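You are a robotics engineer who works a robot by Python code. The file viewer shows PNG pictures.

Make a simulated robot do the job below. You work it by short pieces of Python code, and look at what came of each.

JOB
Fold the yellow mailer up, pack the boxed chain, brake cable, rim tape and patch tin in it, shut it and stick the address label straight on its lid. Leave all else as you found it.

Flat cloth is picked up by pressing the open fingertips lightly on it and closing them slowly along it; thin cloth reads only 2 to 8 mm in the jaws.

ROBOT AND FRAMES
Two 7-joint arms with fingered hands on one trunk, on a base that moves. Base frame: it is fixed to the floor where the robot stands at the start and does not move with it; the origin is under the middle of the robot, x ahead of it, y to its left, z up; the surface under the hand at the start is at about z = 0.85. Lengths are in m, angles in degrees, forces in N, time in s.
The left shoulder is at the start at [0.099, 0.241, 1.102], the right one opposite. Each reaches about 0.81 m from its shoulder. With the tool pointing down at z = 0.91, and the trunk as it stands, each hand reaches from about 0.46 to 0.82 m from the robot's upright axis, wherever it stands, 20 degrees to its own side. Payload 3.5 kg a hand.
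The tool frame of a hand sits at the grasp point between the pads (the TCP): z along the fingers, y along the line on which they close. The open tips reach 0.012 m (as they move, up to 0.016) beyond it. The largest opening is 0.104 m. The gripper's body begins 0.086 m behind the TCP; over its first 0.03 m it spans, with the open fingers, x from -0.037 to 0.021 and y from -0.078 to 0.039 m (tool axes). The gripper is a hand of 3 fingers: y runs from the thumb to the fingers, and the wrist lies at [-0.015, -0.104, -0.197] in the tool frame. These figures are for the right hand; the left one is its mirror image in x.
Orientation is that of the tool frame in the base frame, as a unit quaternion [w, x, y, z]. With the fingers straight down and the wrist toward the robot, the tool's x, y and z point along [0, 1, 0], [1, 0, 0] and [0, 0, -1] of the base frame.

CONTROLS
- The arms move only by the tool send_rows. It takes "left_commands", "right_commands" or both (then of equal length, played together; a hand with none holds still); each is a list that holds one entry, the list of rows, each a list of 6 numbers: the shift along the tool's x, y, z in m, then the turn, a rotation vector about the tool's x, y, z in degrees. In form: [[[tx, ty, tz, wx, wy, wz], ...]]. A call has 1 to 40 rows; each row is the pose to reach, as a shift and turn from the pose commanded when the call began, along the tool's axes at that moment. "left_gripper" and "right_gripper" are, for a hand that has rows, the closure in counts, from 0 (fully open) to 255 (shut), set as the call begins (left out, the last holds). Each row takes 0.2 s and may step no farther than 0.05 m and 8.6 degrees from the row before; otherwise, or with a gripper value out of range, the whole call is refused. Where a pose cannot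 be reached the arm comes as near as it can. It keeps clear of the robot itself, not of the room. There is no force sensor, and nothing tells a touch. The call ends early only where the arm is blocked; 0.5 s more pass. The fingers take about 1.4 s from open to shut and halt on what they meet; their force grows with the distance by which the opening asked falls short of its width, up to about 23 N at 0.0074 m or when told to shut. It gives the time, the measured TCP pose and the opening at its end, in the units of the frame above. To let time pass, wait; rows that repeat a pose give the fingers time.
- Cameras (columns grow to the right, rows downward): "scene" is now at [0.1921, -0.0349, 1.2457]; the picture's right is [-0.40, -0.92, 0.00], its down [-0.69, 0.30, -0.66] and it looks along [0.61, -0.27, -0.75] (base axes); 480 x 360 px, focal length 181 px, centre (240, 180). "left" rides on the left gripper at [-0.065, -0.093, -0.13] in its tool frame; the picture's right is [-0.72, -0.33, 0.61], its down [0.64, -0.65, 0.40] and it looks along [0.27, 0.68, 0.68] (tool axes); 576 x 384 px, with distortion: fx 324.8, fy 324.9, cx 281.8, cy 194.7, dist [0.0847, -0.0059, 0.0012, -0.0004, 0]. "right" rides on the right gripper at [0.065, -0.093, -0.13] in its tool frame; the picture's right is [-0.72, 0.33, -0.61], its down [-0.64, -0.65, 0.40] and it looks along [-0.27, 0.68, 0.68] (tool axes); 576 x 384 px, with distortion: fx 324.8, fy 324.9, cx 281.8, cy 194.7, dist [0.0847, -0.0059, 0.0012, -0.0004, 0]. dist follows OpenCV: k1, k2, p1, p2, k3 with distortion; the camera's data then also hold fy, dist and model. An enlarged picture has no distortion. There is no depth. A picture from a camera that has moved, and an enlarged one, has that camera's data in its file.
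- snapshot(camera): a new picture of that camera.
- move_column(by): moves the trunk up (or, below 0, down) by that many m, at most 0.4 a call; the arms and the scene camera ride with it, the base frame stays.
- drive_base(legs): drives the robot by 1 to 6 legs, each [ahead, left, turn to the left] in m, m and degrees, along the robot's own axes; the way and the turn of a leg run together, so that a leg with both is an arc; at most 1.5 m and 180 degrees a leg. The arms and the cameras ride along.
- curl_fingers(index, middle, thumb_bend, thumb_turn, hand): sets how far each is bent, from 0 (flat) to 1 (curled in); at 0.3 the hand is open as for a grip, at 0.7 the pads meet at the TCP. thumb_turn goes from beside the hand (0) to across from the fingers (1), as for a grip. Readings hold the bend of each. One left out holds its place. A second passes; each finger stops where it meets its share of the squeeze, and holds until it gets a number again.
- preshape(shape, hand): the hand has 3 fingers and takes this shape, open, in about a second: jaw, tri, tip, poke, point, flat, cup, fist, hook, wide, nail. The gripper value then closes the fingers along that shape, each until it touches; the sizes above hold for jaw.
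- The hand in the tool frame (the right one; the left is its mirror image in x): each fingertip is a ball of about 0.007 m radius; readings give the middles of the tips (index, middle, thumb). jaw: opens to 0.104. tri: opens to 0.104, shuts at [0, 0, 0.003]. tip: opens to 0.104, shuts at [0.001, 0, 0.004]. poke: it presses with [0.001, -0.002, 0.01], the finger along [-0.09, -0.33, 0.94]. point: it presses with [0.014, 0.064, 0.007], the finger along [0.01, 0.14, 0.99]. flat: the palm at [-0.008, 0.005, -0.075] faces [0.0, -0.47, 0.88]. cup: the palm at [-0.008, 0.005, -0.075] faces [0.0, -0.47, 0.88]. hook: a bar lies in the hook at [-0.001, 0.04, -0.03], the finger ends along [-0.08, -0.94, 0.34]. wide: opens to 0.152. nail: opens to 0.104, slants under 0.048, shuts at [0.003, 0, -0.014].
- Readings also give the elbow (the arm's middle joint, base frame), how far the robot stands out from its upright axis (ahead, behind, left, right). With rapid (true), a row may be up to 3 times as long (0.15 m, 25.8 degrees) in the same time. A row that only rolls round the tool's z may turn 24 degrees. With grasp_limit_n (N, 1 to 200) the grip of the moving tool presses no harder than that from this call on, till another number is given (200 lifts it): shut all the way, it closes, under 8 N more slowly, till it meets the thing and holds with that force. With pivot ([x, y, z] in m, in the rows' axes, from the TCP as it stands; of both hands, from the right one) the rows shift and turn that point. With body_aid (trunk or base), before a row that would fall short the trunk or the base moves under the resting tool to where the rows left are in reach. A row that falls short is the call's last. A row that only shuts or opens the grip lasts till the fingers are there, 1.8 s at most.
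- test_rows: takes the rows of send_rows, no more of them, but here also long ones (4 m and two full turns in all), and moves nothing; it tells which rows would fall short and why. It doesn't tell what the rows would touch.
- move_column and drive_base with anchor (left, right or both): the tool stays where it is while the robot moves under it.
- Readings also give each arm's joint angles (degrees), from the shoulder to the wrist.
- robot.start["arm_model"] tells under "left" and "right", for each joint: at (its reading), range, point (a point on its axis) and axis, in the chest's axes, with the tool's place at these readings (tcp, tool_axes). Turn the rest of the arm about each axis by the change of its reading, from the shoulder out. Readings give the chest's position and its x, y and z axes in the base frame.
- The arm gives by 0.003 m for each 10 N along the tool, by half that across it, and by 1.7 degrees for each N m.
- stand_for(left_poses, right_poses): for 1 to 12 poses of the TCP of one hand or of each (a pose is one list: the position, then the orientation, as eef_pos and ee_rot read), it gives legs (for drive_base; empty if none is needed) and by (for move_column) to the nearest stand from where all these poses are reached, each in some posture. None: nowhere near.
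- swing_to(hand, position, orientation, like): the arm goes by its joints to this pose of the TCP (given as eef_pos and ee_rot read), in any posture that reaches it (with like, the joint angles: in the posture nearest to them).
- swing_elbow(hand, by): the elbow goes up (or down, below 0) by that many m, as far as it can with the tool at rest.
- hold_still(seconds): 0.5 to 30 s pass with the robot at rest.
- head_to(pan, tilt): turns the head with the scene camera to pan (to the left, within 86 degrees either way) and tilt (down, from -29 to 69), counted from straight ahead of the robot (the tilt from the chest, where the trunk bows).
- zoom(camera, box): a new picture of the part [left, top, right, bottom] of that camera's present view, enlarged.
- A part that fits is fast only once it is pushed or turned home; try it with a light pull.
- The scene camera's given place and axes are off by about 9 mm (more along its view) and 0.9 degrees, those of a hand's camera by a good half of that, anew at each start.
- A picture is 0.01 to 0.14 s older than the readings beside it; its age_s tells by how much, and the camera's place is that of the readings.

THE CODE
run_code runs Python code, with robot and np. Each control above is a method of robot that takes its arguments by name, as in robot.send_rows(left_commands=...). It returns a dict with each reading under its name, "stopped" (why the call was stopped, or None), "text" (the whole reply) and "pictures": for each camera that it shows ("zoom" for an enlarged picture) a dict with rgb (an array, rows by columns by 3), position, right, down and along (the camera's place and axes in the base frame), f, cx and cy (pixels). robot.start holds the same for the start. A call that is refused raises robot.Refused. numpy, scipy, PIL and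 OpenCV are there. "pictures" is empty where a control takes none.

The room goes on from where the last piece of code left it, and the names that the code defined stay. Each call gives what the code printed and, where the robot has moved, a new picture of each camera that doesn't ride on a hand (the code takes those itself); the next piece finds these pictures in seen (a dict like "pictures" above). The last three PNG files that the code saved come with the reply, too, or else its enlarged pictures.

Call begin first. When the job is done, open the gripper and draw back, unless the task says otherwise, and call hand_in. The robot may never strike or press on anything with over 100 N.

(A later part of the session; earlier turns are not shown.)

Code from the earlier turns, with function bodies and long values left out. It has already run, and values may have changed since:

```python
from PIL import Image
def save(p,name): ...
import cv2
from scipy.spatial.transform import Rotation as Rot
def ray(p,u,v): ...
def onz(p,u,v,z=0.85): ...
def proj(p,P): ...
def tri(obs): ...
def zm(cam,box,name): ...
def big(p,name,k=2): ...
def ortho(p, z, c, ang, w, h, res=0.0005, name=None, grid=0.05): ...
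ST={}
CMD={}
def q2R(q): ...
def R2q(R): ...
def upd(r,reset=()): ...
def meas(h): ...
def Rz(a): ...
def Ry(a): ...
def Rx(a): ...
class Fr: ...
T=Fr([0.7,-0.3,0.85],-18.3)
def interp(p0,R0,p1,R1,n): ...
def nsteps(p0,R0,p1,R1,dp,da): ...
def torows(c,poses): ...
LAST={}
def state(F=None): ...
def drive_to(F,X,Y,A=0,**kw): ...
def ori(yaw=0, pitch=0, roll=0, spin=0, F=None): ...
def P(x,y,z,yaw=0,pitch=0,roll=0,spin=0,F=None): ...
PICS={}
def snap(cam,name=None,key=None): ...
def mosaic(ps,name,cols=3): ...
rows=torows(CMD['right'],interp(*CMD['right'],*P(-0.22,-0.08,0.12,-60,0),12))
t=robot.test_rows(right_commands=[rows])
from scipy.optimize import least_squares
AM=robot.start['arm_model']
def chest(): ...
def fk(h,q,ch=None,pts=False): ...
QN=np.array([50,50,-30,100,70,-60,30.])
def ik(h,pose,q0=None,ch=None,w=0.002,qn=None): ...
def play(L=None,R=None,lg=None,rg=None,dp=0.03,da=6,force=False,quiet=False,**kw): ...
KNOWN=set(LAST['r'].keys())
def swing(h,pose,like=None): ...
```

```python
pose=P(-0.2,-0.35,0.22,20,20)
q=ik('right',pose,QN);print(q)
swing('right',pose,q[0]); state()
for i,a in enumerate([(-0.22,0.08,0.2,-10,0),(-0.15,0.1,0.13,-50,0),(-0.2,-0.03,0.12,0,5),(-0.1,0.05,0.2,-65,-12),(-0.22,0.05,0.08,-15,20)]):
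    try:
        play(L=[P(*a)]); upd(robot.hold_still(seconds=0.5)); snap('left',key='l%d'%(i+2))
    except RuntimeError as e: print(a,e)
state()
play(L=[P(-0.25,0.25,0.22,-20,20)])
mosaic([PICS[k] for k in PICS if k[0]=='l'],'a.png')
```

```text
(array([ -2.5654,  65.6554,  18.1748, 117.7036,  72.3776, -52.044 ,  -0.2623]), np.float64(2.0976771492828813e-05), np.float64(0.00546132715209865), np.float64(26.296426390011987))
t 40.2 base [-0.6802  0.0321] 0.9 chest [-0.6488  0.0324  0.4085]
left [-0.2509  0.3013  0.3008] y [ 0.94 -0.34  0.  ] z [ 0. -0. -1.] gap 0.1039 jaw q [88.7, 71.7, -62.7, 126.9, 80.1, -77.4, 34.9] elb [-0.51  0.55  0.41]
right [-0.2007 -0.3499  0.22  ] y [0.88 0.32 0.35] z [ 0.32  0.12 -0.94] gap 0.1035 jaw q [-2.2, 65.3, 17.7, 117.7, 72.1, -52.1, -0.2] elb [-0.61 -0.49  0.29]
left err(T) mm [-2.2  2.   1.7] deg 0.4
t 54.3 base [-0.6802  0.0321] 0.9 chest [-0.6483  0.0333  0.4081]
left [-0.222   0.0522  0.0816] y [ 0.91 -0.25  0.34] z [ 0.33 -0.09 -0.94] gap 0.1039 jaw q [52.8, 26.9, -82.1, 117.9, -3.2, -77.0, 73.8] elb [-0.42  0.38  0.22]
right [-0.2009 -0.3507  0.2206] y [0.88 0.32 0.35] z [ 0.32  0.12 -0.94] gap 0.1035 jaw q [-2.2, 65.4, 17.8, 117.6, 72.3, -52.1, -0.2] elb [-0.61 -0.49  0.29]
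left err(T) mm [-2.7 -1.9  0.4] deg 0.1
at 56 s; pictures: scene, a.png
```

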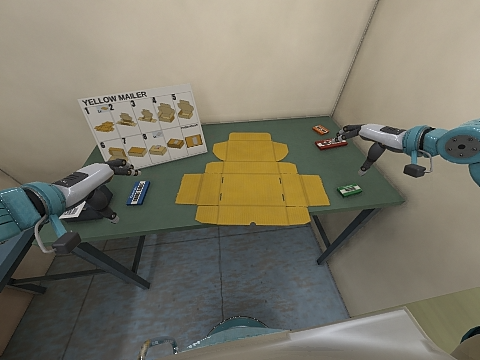

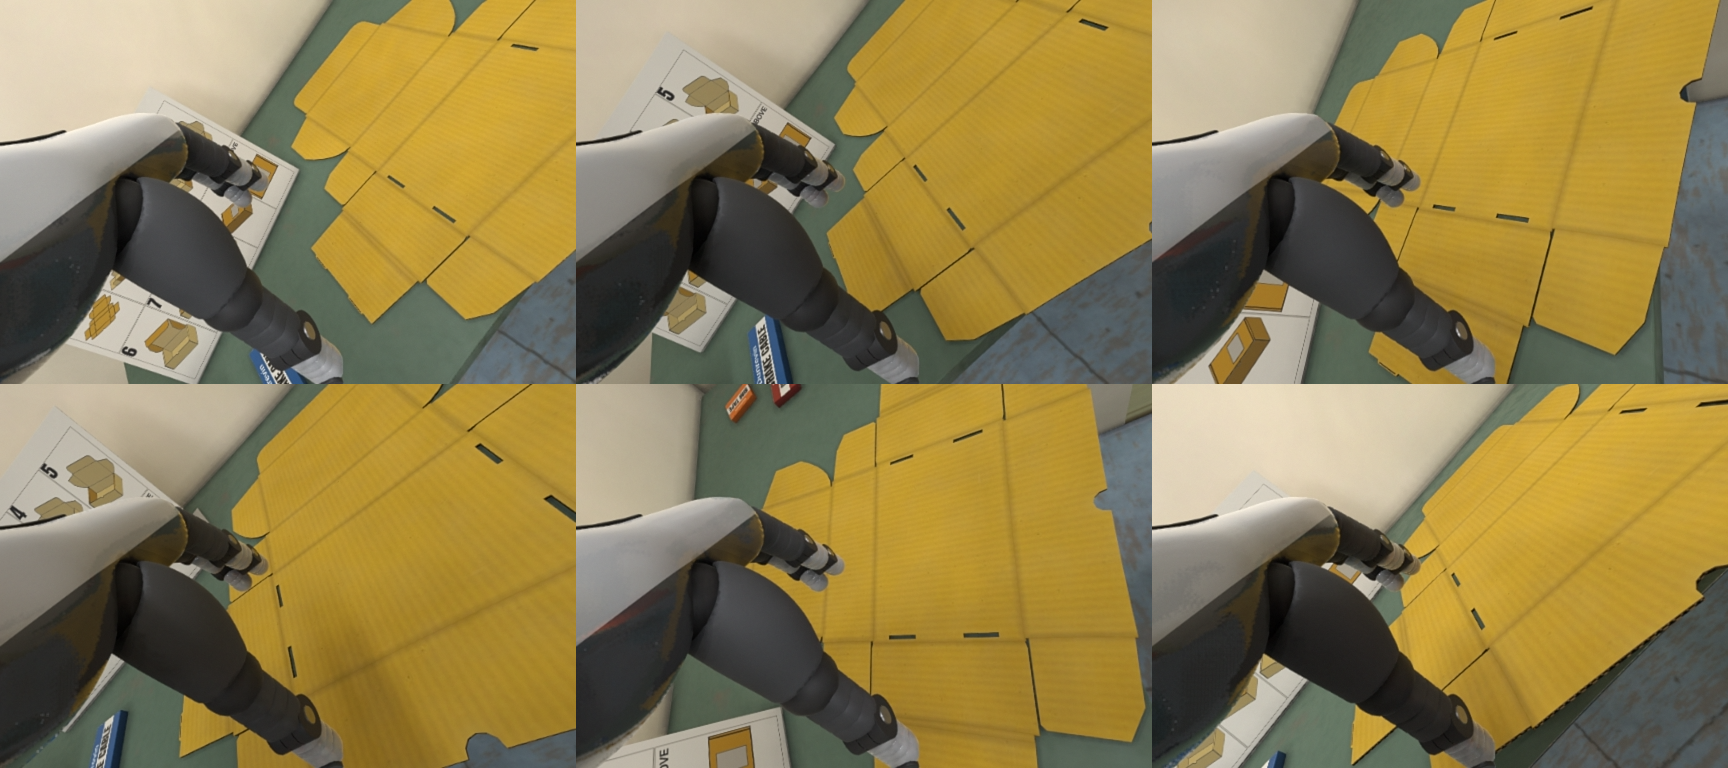

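```python
PICS['s2']=robot.zoom(camera='scene',box=[165,115,345,250])['pictures']['zoom']; PICS['s2']['cam']='scene'
def yellow(im):
    im=im.astype(np.float32); return (im[...,0]-im[...,2])/(im.sum(-1)/3+20)
O={k:ortho(p,0.853,T.w([0,-0.08,0])[:2],T.a,0.64,0.66,res=0.0005,grid=0) for k,p in PICS.items()}
mosaic([cv2.resize(O[k],None,fx=0.35,fy=0.35,interpolation=cv2.INTER_AREA) for k in O],'a.png',cols=4)
print(list(O))
ortho(PICS['s2'],0.853,T.w([0,-0.08,0])[:2],T.a,0.64,0.66,res=0.0005,name='o1.png')
```

```text
['l1', 'r1', 's1', 'r2', 'r3', 'r4', 'r5', 'r6', 'l2', 'l3', 'l4', 'l5', 'l6', 's2']
at 56 s; pictures: a.png, o1.png
```

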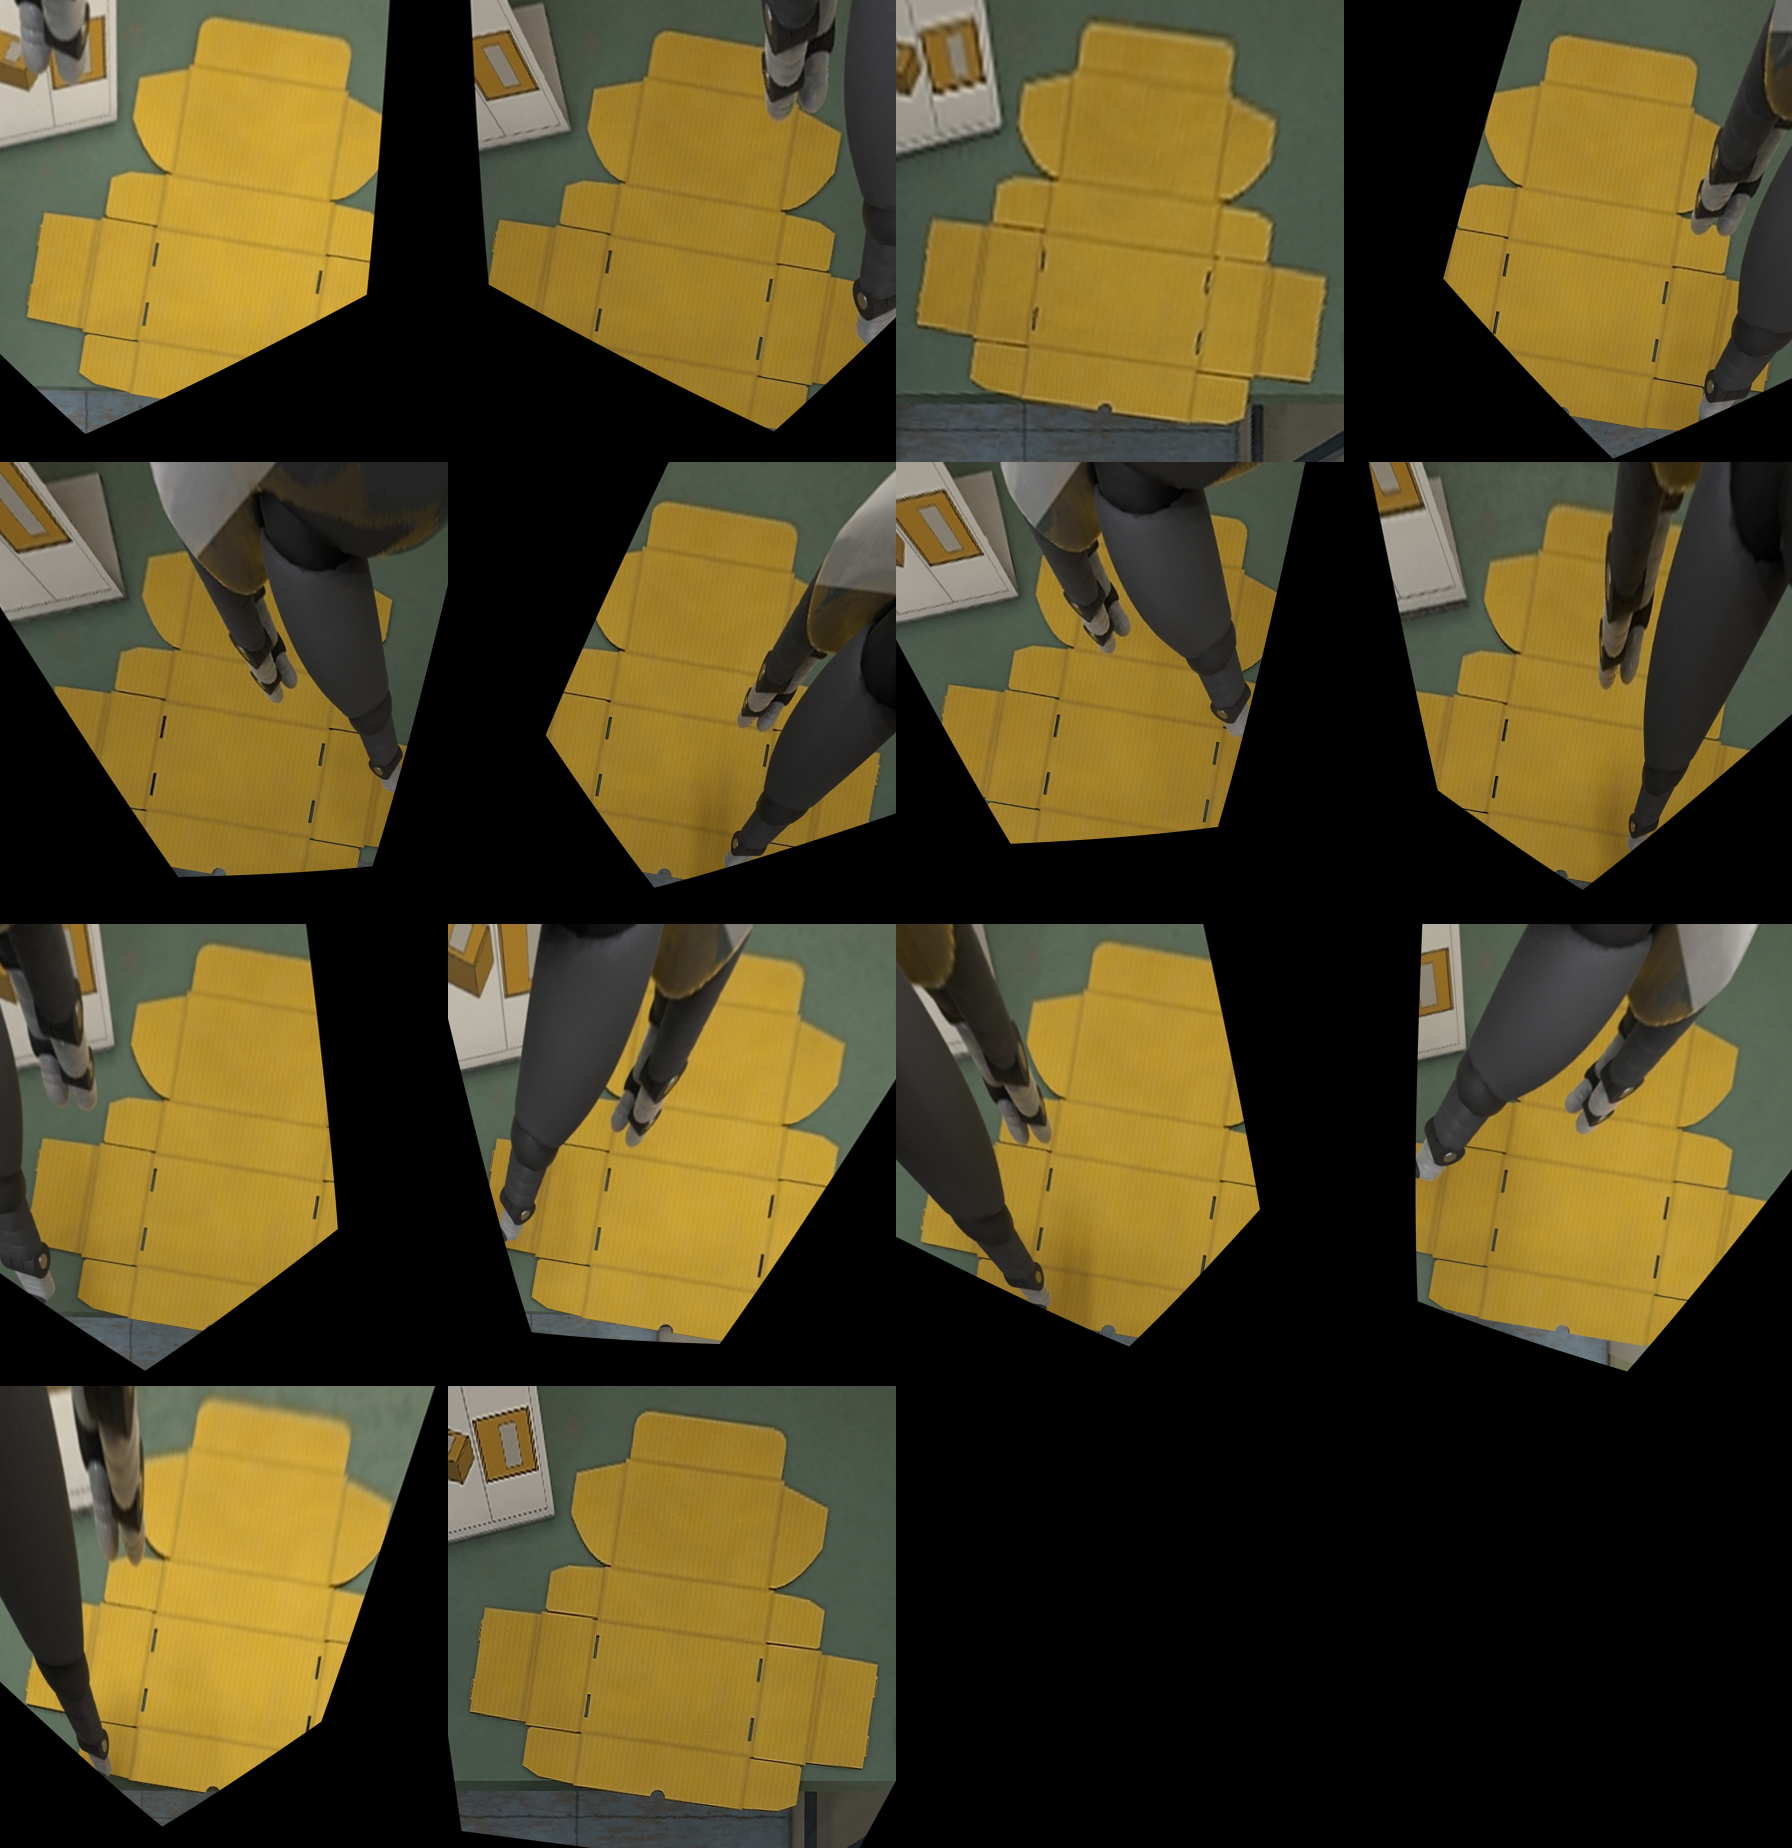

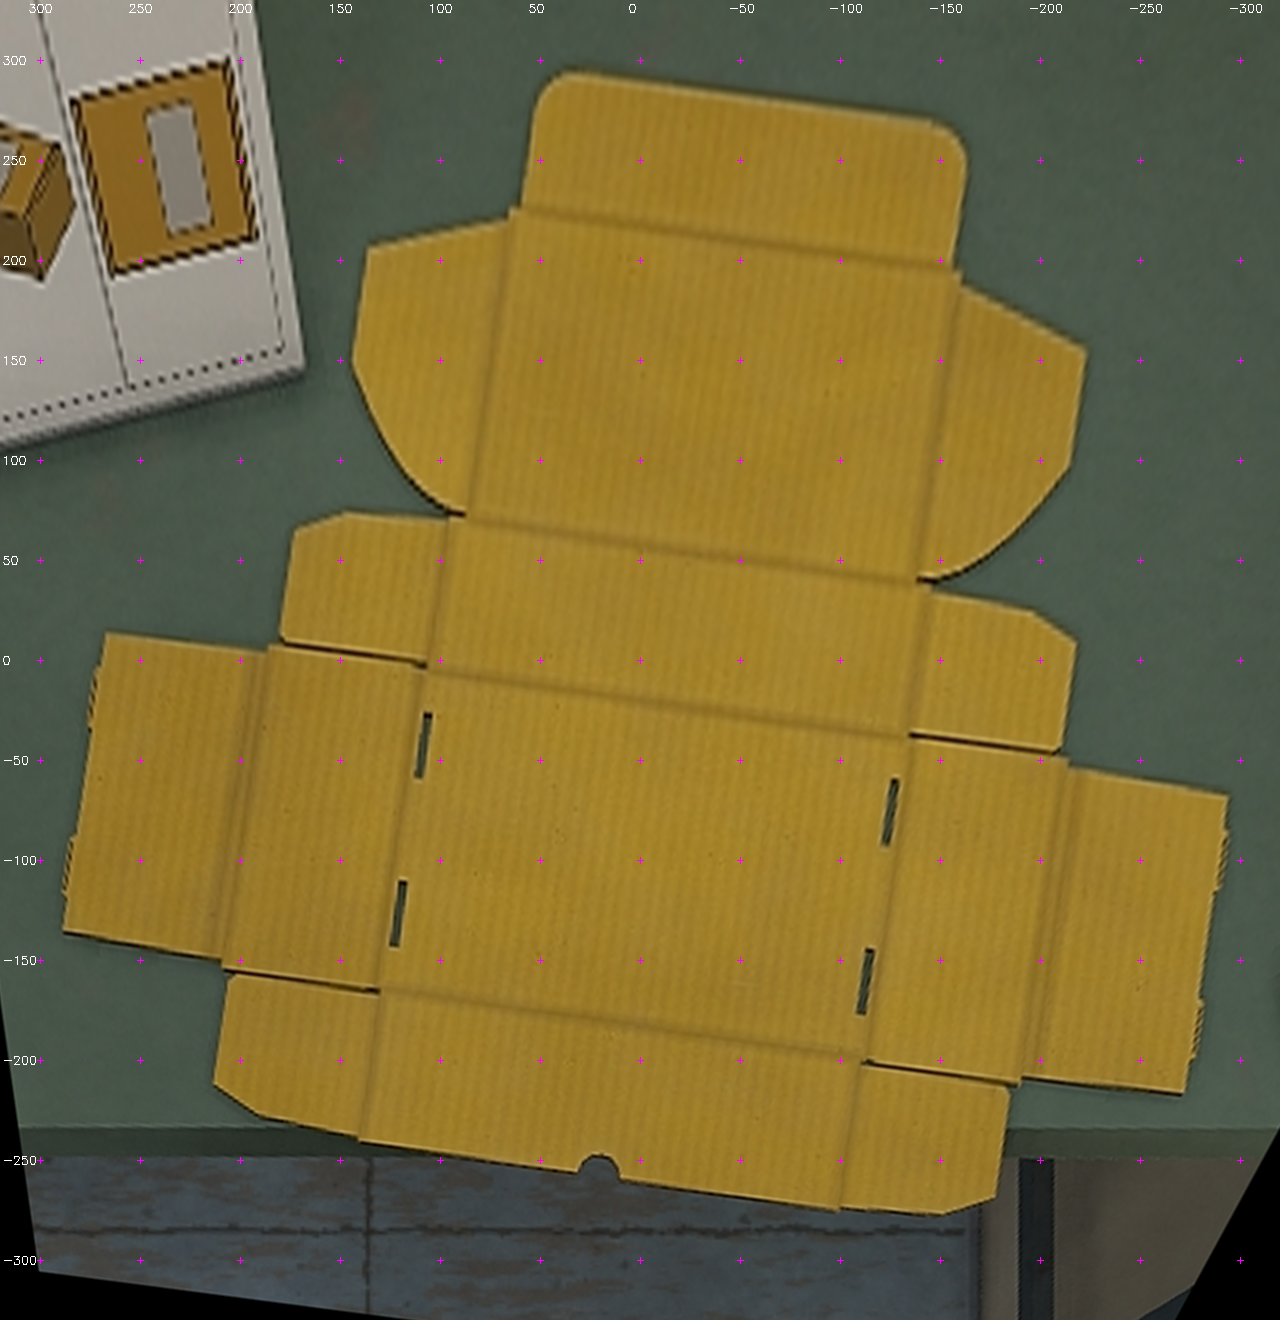

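```python
FE=dict(sLB=(424,745),sLF=(398,913),sRB=(890,811),sRF=(865,981),iLB=(106,634),iLF=(64,931),iRB=(1228,797),iRF=(1184,1093),wL=(369,247),wR=(1086,350),eLF=(214,1085),eRF=(996,1196),eLB=(294,530),eRB=(1076,642),notch=(598,1160),tL=(545,82),tR=(958,132),lL=(512,210),lR=(960,272))
def o2w(u,v): return T.w([(660-v)*0.0005,-0.08+(640-u)*0.0005,0.003])
def ym(im):
    y=yellow(im); return cv2.GaussianBlur(np.clip((y-0.1)/0.7,0,1),(0,0),1.5).astype(np.float32)
Y={k:np.pad(ym(O[k]),120) for k in O}; V={k:np.pad((O[k].sum(-1)>0),120) for k in O}
OBS=[]
for f,(u,v) in FE.items():
    hw=45 if f[0]=='s' else 30
    t=Y['s2'][v+120-hw:v+120+hw+1,u+120-hw:u+120+hw+1]
    for k in O:
        if k=='s1': continue
        S=70; win=Y[k][v+120-hw-S:v+120+hw+S+1,u+120-hw-S:u+120+hw+S+1]
        m=cv2.matchTemplate(win,t,cv2.TM_CCOEFF_NORMED); m[~np.isfinite(m)]=0
        j,i=np.unravel_index(m.argmax(),m.shape); uu,vv=u+i-S,v+j-S
        if m.max()>(0.75 if f[0]=='s' else 0.96) and V[k][vv+120-hw:vv+120+hw,uu+120-hw:uu+120+hw].all():
            OBS.append((k,f,proj(PICS[k],o2w(uu,vv))[0]))
print(len(OBS))
CAL={c:np.zeros(6) for c in('left','right','scene')}
def fix(p,x=None):
    if p.get('fixed') and x is None: return p
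    x=CAL[p['cam']] if x is None else x
    C=np.array([p['right'],p['down'],p['along']]).T
    U,_,Vt=np.linalg.svd(C);C=U@Vt
    C2=C@cv2.Rodrigues(np.array(x[3:],float))[0]
    q=dict(p); q['position']=np.array(p['position'])+C@x[:3]; q['right'],q['down'],q['along']=C2.T; q['fixed']=True
    return q
fl=list(FE); cams=['left','right','scene']
def res(x,obs):
    pf={k:fix(PICS[k],x[6*cams.index(PICS[k]['cam']):][:6]) for k in PICS}
    X=x[18:].reshape(-1,3); r=[]
    for k,f,uv in obs: r+=list(proj(pf[k],X[fl.index(f)])[0]-uv)
    pr=np.r_[x[0:3]/0.004,x[3:6]/0.007,x[6:9]/0.004,x[9:12]/0.007,x[12:15]/0.007,x[15:18]/0.012]
    return np.r_[r,pr*0.7,(X[:,2]-0.855)/0.03]
x0=np.r_[np.zeros(18),np.array([o2w(*FE[f]) for f in fl]).ravel()]
sol=least_squares(res,x0,args=(OBS,),loss='soft_l1',x_scale=0.005)
e=np.linalg.norm(res(sol.x,OBS)[:2*len(OBS)].reshape(-1,2),axis=1)
OB2=[o for o,ee in zip(OBS,e) if ee<3]
sol=least_squares(res,sol.x,args=(OB2,),loss='soft_l1',x_scale=0.005)
e=np.linalg.norm(res(sol.x,OB2)[:2*len(OB2)].reshape(-1,2),axis=1);print(len(OB2),np.median(e),e.max())
for i,c in enumerate(cams): CAL[c]=sol.x[6*i:6*i+6]; print(c,CAL[c][:3]*1000,np.degrees(CAL[c][3:]))
XF=dict(zip(fl,sol.x[18:].reshape(-1,3)))
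for f in fl: print(f,(T.l(XF[f])*1000).round(1),sum(o[1]==f for o in OB2))
```

```text
124
61 0.7461823685515943 2.3449397561643264
left [ 7.6317  4.9918 -9.3958] [ 0.466  -0.0594  0.2261]
right [ 4.7815 -1.9766 -5.0038] [-0.2926 -0.6015  0.416 ]
scene [ 5.7796 -1.086  -2.0788] [-0.5745  0.6019  0.4111]
sLB [-44.   14.6  -0.7] 13
sLF [-128.8   30.6   -0.2] 7
sRB [ -84.2 -219.1   -0.7] 10
sRF [-169.9 -203.7    0.6] 5
iLB [ 32.4 186.3   5. ] 1
iLF [510.5 -27.2   5. ] 0
iRB [ -49.8 -347.5    5. ] 1
iRF [-205.6 -389.5    5. ] 1
wL [251.1  48.  -14.5] 4
wR [ 179.6 -322.8    5. ] 1
eLF [-224.8  141.7    5. ] 1
eRF [-279.5 -266.9    5. ] 1
eLB [55.6 94.3 35.1] 2
eRB [  12.3 -306.    17.6] 2
notch [-255.5  -69.9   -2.9] 2
tL [325.2 -47.5 -17.9] 2
tR [ 260.9 -266.2    5. ] 1
lL [223.8 -16.2  15.5] 5
lR [ 184.  -256.2    6.2] 2
at 56 s; pictures: none, as the robot has not moved
```

```python
OB3=[];crops=[]
for k,p in PICS.items():
    if k=='s1': continue
    im=np.asarray(p['rgb']).astype(np.float32); pf=fix(p)
    g=im[...,0]
    bg=cv2.morphologyEx(cv2.GaussianBlur(g,(0,0),0.8),cv2.MORPH_CLOSE,np.ones((21,21),np.uint8))
    d=1-g/np.maximum(bg,1)
    n,lab,st,ce=cv2.connectedComponentsWithStats((d>0.3).astype(np.uint8))
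    for f in ['sLB','sLF','sRB','sRF']:
        uv=proj(pf,XF[f])[0]
        c=[(np.linalg.norm(ce[i]-uv),i) for i in range(1,n) if 15<st[i,4]<900 and st[i,0]>0 and st[i,1]>0 and st[i,0]+st[i,2]<im.shape[1] and st[i,1]+st[i,3]<im.shape[0]]
        dd,i=min(c)
        if dd<10:
            m=cv2.dilate((lab==i).astype(np.uint8),np.ones((3,3)))>0
            w=np.clip(d,0,0.5)*m; yy,xx=np.mgrid[:im.shape[0],:im.shape[1]]
            c=np.array([(w*xx).sum(),(w*yy).sum()])/w.sum()
            OB3.append((k,f,c))
print(len(OB3))
for k,f,uv in OB3+[o for o in OBS if o[1][0]!='s']:
    im=np.pad(np.asarray(PICS[k]['rgb']).astype(np.uint8),((40,40),(40,40),(0,0)))
    u,v=np.round(uv).astype(int); c=cv2.resize(im[v+16:v+65,u+16:u+65],None,fx=3,fy=3,interpolation=cv2.INTER_CUBIC)
    cv2.drawMarker(c,tuple(np.round((uv-[u,v]+24.5)*3-0.5).astype(int).tolist()),(255,0,255),cv2.MARKER_CROSS,9,1); cv2.putText(c,k+f,(2,12),0,0.45,(255,255,255),1); crops.append(c)
mosaic(crops,'a.png',cols=12)
```

```text
44
at 56 s; pictures: a.png
```

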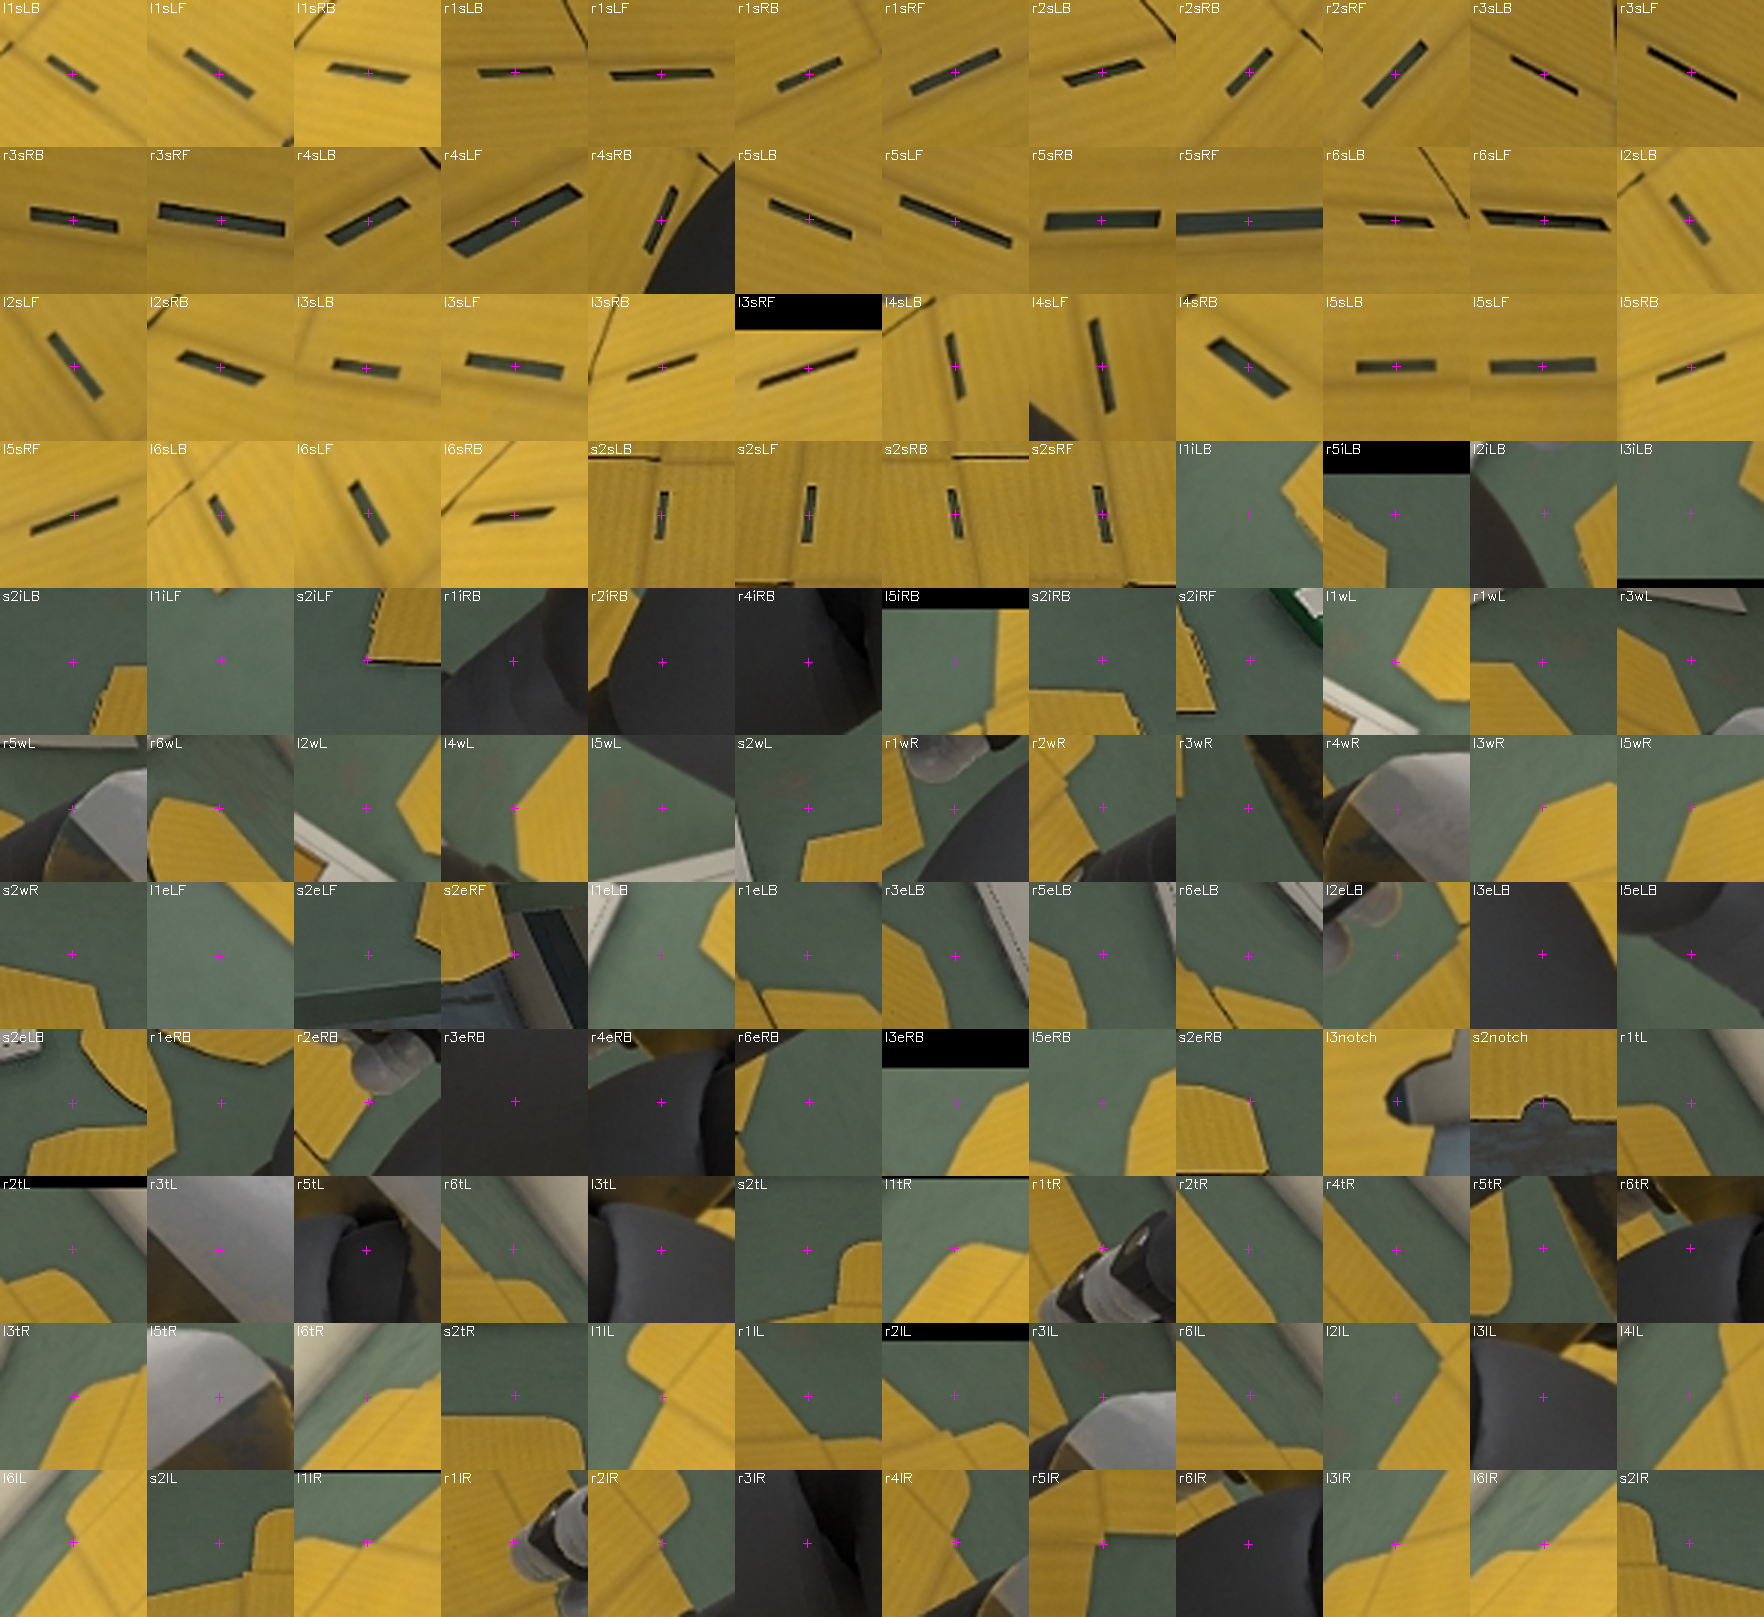

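```python
sol=least_squares(res,x0,args=(OB3,),loss='soft_l1',x_scale=0.005)
def rep(sol,ob):
    global XF
    e=np.linalg.norm(res(sol.x,ob)[:2*len(ob)].reshape(-1,2),axis=1);print(len(ob),np.median(e),e.max())
    for i,c in enumerate(cams): CAL[c]=sol.x[6*i:6*i+6]; print(c,CAL[c][:3]*1000,np.degrees(CAL[c][3:]))
    XF=dict(zip(fl,sol.x[18:].reshape(-1,3))); return e
e=rep(sol,OB3)
for f in fl[:4]: print(f,(T.l(XF[f])*1000).round(1))
zb=np.mean([XF[f][2] for f in fl[:4]])
O={k:ortho(fix(p),zb,T.w([0,-0.08,0])[:2],T.a,0.64,0.66,res=0.0005,grid=0) for k,p in PICS.items()}
def ym(im):
    im=im.astype(np.float32); y=(im[...,0]-im[...,2])/(im.sum(-1)/3+5)
    return cv2.GaussianBlur(np.clip((y-0.2)/0.6,0,1),(0,0),1.5).astype(np.float32)
Y={k:np.pad(ym(O[k]),120) for k in O}; V={k:np.pad((O[k].sum(-1)>0),120) for k in O}
def o2w(u,v): 
    w=T.w([(660-v)*0.0005,-0.08+(640-u)*0.0005,0]); w[2]=zb; return w
def w2o(w):
    l=T.l(w); return np.array([640-(l[1]+0.08)/0.0005,660-l[0]/0.0005])
OB4=[]
for f,(u,v) in list(FE.items())[4:]:
    uv=proj(PICS['s2'],T.w([(660-v)*0.0005,-0.08+(640-u)*0.0005,0.003]))[0]
    u,v=np.round(w2o(onz(fix(PICS['s2']),*uv,zb))).astype(int)
    hw=26;t=Y['s2'][v+120-hw:v+120+hw+1,u+120-hw:u+120+hw+1]
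    for k in O:
        if k=='s1': continue
        S=40; win=Y[k][v+120-hw-S:v+120+hw+S+1,u+120-hw-S:u+120+hw+S+1]
        m=cv2.matchTemplate(win,t,cv2.TM_SQDIFF)/t.size
        j,i=np.unravel_index(m.argmin(),m.shape); uu,vv=u+i-S,v+j-S
        pa=O[k][max(vv-hw,0):vv+hw,max(uu-hw,0):uu+hw].astype(float)
        dark=((np.abs(pa[...,1]-pa[...,2])<4)&(np.abs(pa[...,1]-pa[...,0])<5)).mean()
        if m.min()<0.012 and dark<0.1 and V[k][vv+120-hw:vv+120+hw,uu+120-hw:uu+120+hw].all():
            OB4.append((k,f,proj(fix(PICS[k]),o2w(uu,vv))[0]))
sol=least_squares(res,sol.x,args=(OB3+OB4,),loss='soft_l1',x_scale=0.005); e=rep(sol,OB3+OB4)
OB5=[o for o,ee in zip(OB3+OB4,e) if ee<2]
sol=least_squares(res,sol.x,args=(OB5,),loss='soft_l1',x_scale=0.005); e=rep(sol,OB5)
for f in fl: print(f,(T.l(XF[f])*1000).round(1),sum(o[1]==f for o in OB5))
```

```text
44 0.5718547678558494 1.8679611034118844
left [ 6.3802  1.7199 -8.3422] [-0.0592  0.2547  0.0327]
right [ 5.5007 -1.8774 -6.1633] [-0.0023 -0.5383 -0.2735]
scene [ 4.4214  1.2544 -4.3408] [-0.1802  0.7303  0.8205]
sLB [-46.   15.4   0.9]
sLF [-130.8   29.7    1.2]
sRB [ -85.3 -218.5    1.2]
sRF [-170.2 -204.4    2.1]
113 0.4471204760497748 2.0880123027055357
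left [  5.4284  -0.8033 -10.0027] [-0.3882  0.3182 -0.0754]
right [ 6.0913 -1.5055 -8.5928] [ 0.1303 -0.4013 -0.4301]
scene [ 7.1091  0.0899 -6.7275] [-0.1937  0.5328  0.8476]
112 0.4362683417398834 1.7279646444678542
left [  4.8227  -1.3266 -10.603 ] [-0.3853  0.3258 -0.0551]
right [ 6.3401 -1.8362 -9.4661] [ 0.1151 -0.3595 -0.4127]
scene [ 7.1582 -0.3752 -7.3928] [-0.1807  0.5383  0.8715]
sLB [-46.3  15.4   3. ] 13
sLF [-131.3   29.2    3.7] 11
sRB [ -84.8 -219.3    3. ] 12
sRF [-170.1 -205.2    3.9] 7
iLB [ 13.  174.1   3.9] 6
iLF [-137.   197.5    5. ] 2
iRB [ -82.2 -386.9    5. ] 1
iRF [-229.1 -363.5    5. ] 1
wL [205.5  38.    2.9] 7
wR [ 145.8 -321.6    2.6] 5
eLF [-214.6  123.1    4.9] 4
eRF [35036.9 37999.3     5. ] 0
eLB [63.3 78.6  3. ] 7
eRB [  -0.2 -314.4    2.5] 4
notch [-255.8  -68.5    4.7] 2
tL [288.6 -52.    1.4] 8
tR [ 256.6 -259.1    2.7] 6
lL [226.2 -34.7   0.4] 9
lR [ 187.7 -259.4    1.7] 7
at 56 s; pictures: none, as the robot has not moved
```

```python
def tips(h):
    p,R=meas(h); return p+np.array(ST[h+'_fingertips'])@R.T
def zoomat(cam,X,rad=None,px=None):
    p=fix(snap(cam)); uv=proj(p,X)[0]; H,W=p['rgb'].shape[:2]
    if px is None: px=rad*p['f']/((np.array(X)-p['position'])@p['along'])
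    hx,hy=px*W/H,px
    hx=min(hx,W/2);hy=min(hy,H/2)
    u=np.clip(uv[0],hx,W-hx);v=np.clip(uv[1],hy,H-hy)
    z=robot.zoom(camera=cam,box=[float(u-hx),float(v-hy),float(u+hx),float(v+hy)])['pictures']['zoom']; z['cam']=cam
    return fix(z)
def circ(p,Xs,r=0.007,col=(255,0,255),im=None):
    im=np.asarray(p['rgb']).astype(np.uint8).copy() if im is None else im
    for X in Xs:
        d=(X-p['position'])@p['along']
        if d<0.02: continue
        uv=proj(p,X)[0]
        if np.abs(uv).max()<5000: cv2.circle(im,tuple((uv*16).astype(int).tolist()),int(16*r*p['f']/d),col,1,cv2.LINE_AA,4)
    return im
def unfix(p): return fix(p,-CAL[p['cam']])
ims=[]
for h in('left','right'):
    upd(robot.send_rows(**{h+'_commands':[[[0,0,0,0,0,0]]],h+'_gripper':200}))
upd(robot.hold_still(seconds=1))
for h in('left','right'):
    for cam in(h,'scene'):
        z=zoomat(cam,tips(h).mean(0),rad=0.04 if cam!='scene' else 0.07)
        ims.append(circ(unfix(z),tips(h),col=(0,255,0),im=circ(z,tips(h))))
mosaic(ims,'a.png',2)
print(ST['left_fingertips'],ST['right_fingertips'],ST['left_finger_gap'])
```

```text
[[-0.006, 0.0183, 0.0046], [0.0109, 0.018, 0.0028], [0.0003, -0.0199, 0.0027]] [[0.0056, 0.0175, 0.0033], [-0.0114, 0.0196, 0.0042], [0.0, -0.0188, 0.0035]] 0.0245
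at 61 s; pictures: scene, a.png
```

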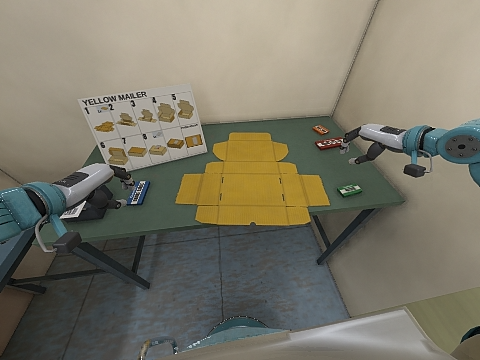

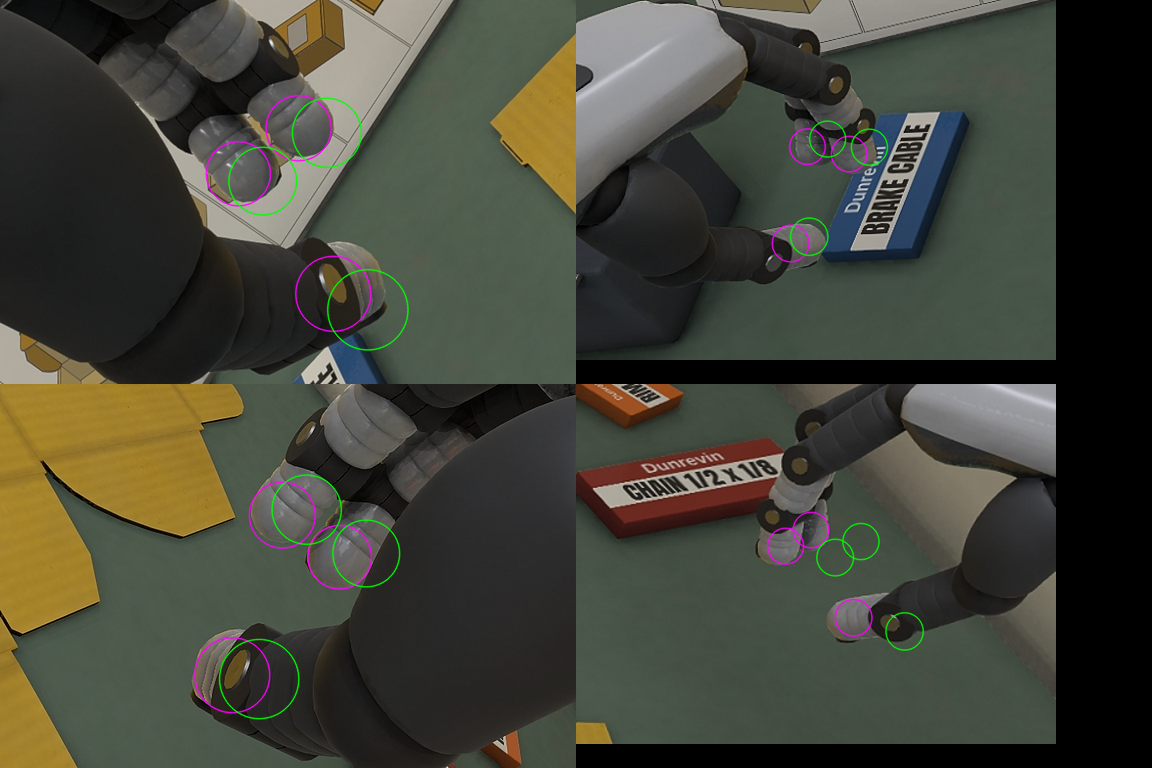

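```python
c=np.mean([XF[f] for f in fl[:4]],0); M=Fr([c[0],c[1],0.85],-18.3-9.35)
for f in fl: print(f,(M.l(XF[f])*1000).round(1))
def orthoF(p,F,z,X,Y,w,h,res=0.0005,name=None,grid=0.05):
    raw=ortho(fix(p),0.85+z,F.w([X,Y,0])[:2],F.a,w,h,res=res,grid=0); im=raw.copy(); H,W=im.shape[:2]
    if grid:
        xs=np.arange(np.ceil((X-h/2)/grid),np.floor((X+h/2)/grid)+1)*grid; ys=np.arange(np.ceil((Y-w/2)/grid),np.floor((Y+w/2)/grid)+1)*grid
        for x in xs:
            v=int(round(H/2-(x-X)/res)); cv2.putText(im,'%d'%round(x*1000),(2,v+4),0,0.4,(255,255,255),1)
            for y in ys: cv2.drawMarker(im,(int(round(W/2-(y-Y)/res)),v),(255,0,255),cv2.MARKER_CROSS,5,1)
        for y in ys: cv2.putText(im,'%d'%round(y*1000),(int(round(W/2-(y-Y)/res))-12,12),0,0.4,(255,255,255),1)
    if name: Image.fromarray(im).save(name)
    return im
z=zoomat('scene',M.w([-0.01,-0.14,0]),rad=0.14); orthoF(z,M,0.003,0,-0.15,0.32,0.34,res=0.00025,name='o1.png',grid=0.02)
z=zoomat('scene',M.w([0.25,-0.07,0]),rad=0.13); orthoF(z,M,0.003,0.26,-0.07,0.32,0.28,res=0.00025,name='o2.png',grid=0.02)
```

```text
sLB [ 43.1 119.    3. ]
sLF [-43.1 118.8   3.7]
sRB [  43.2 -118.9    3. ]
sRF [ -43.3 -118.9    3.9]
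iLB [ 75.8 285.2   3.9]
iLF [-76.  283.9   5. ]
iRB [  73.  -283.9    5. ]
iRF [ -75.7 -284.6    5. ]
wL [287.8 182.2   2.9]
wR [ 287.3 -182.3    2.6]
eLF [-140.5  197.9    4.9]
eRF [28489.1 43298.      5. ]
eLB [141.  199.2   3. ]
eRB [ 142.2 -198.9    2.5]
notch [-150.     2.2    4.7]
tL [384.4 106.9   1.4]
tR [ 386.6 -102.7    2.7]
lL [320.1 113.8   0.4]
lR [ 318.6 -114.2    1.7]
at 61 s; pictures: o1.png, o2.png
```

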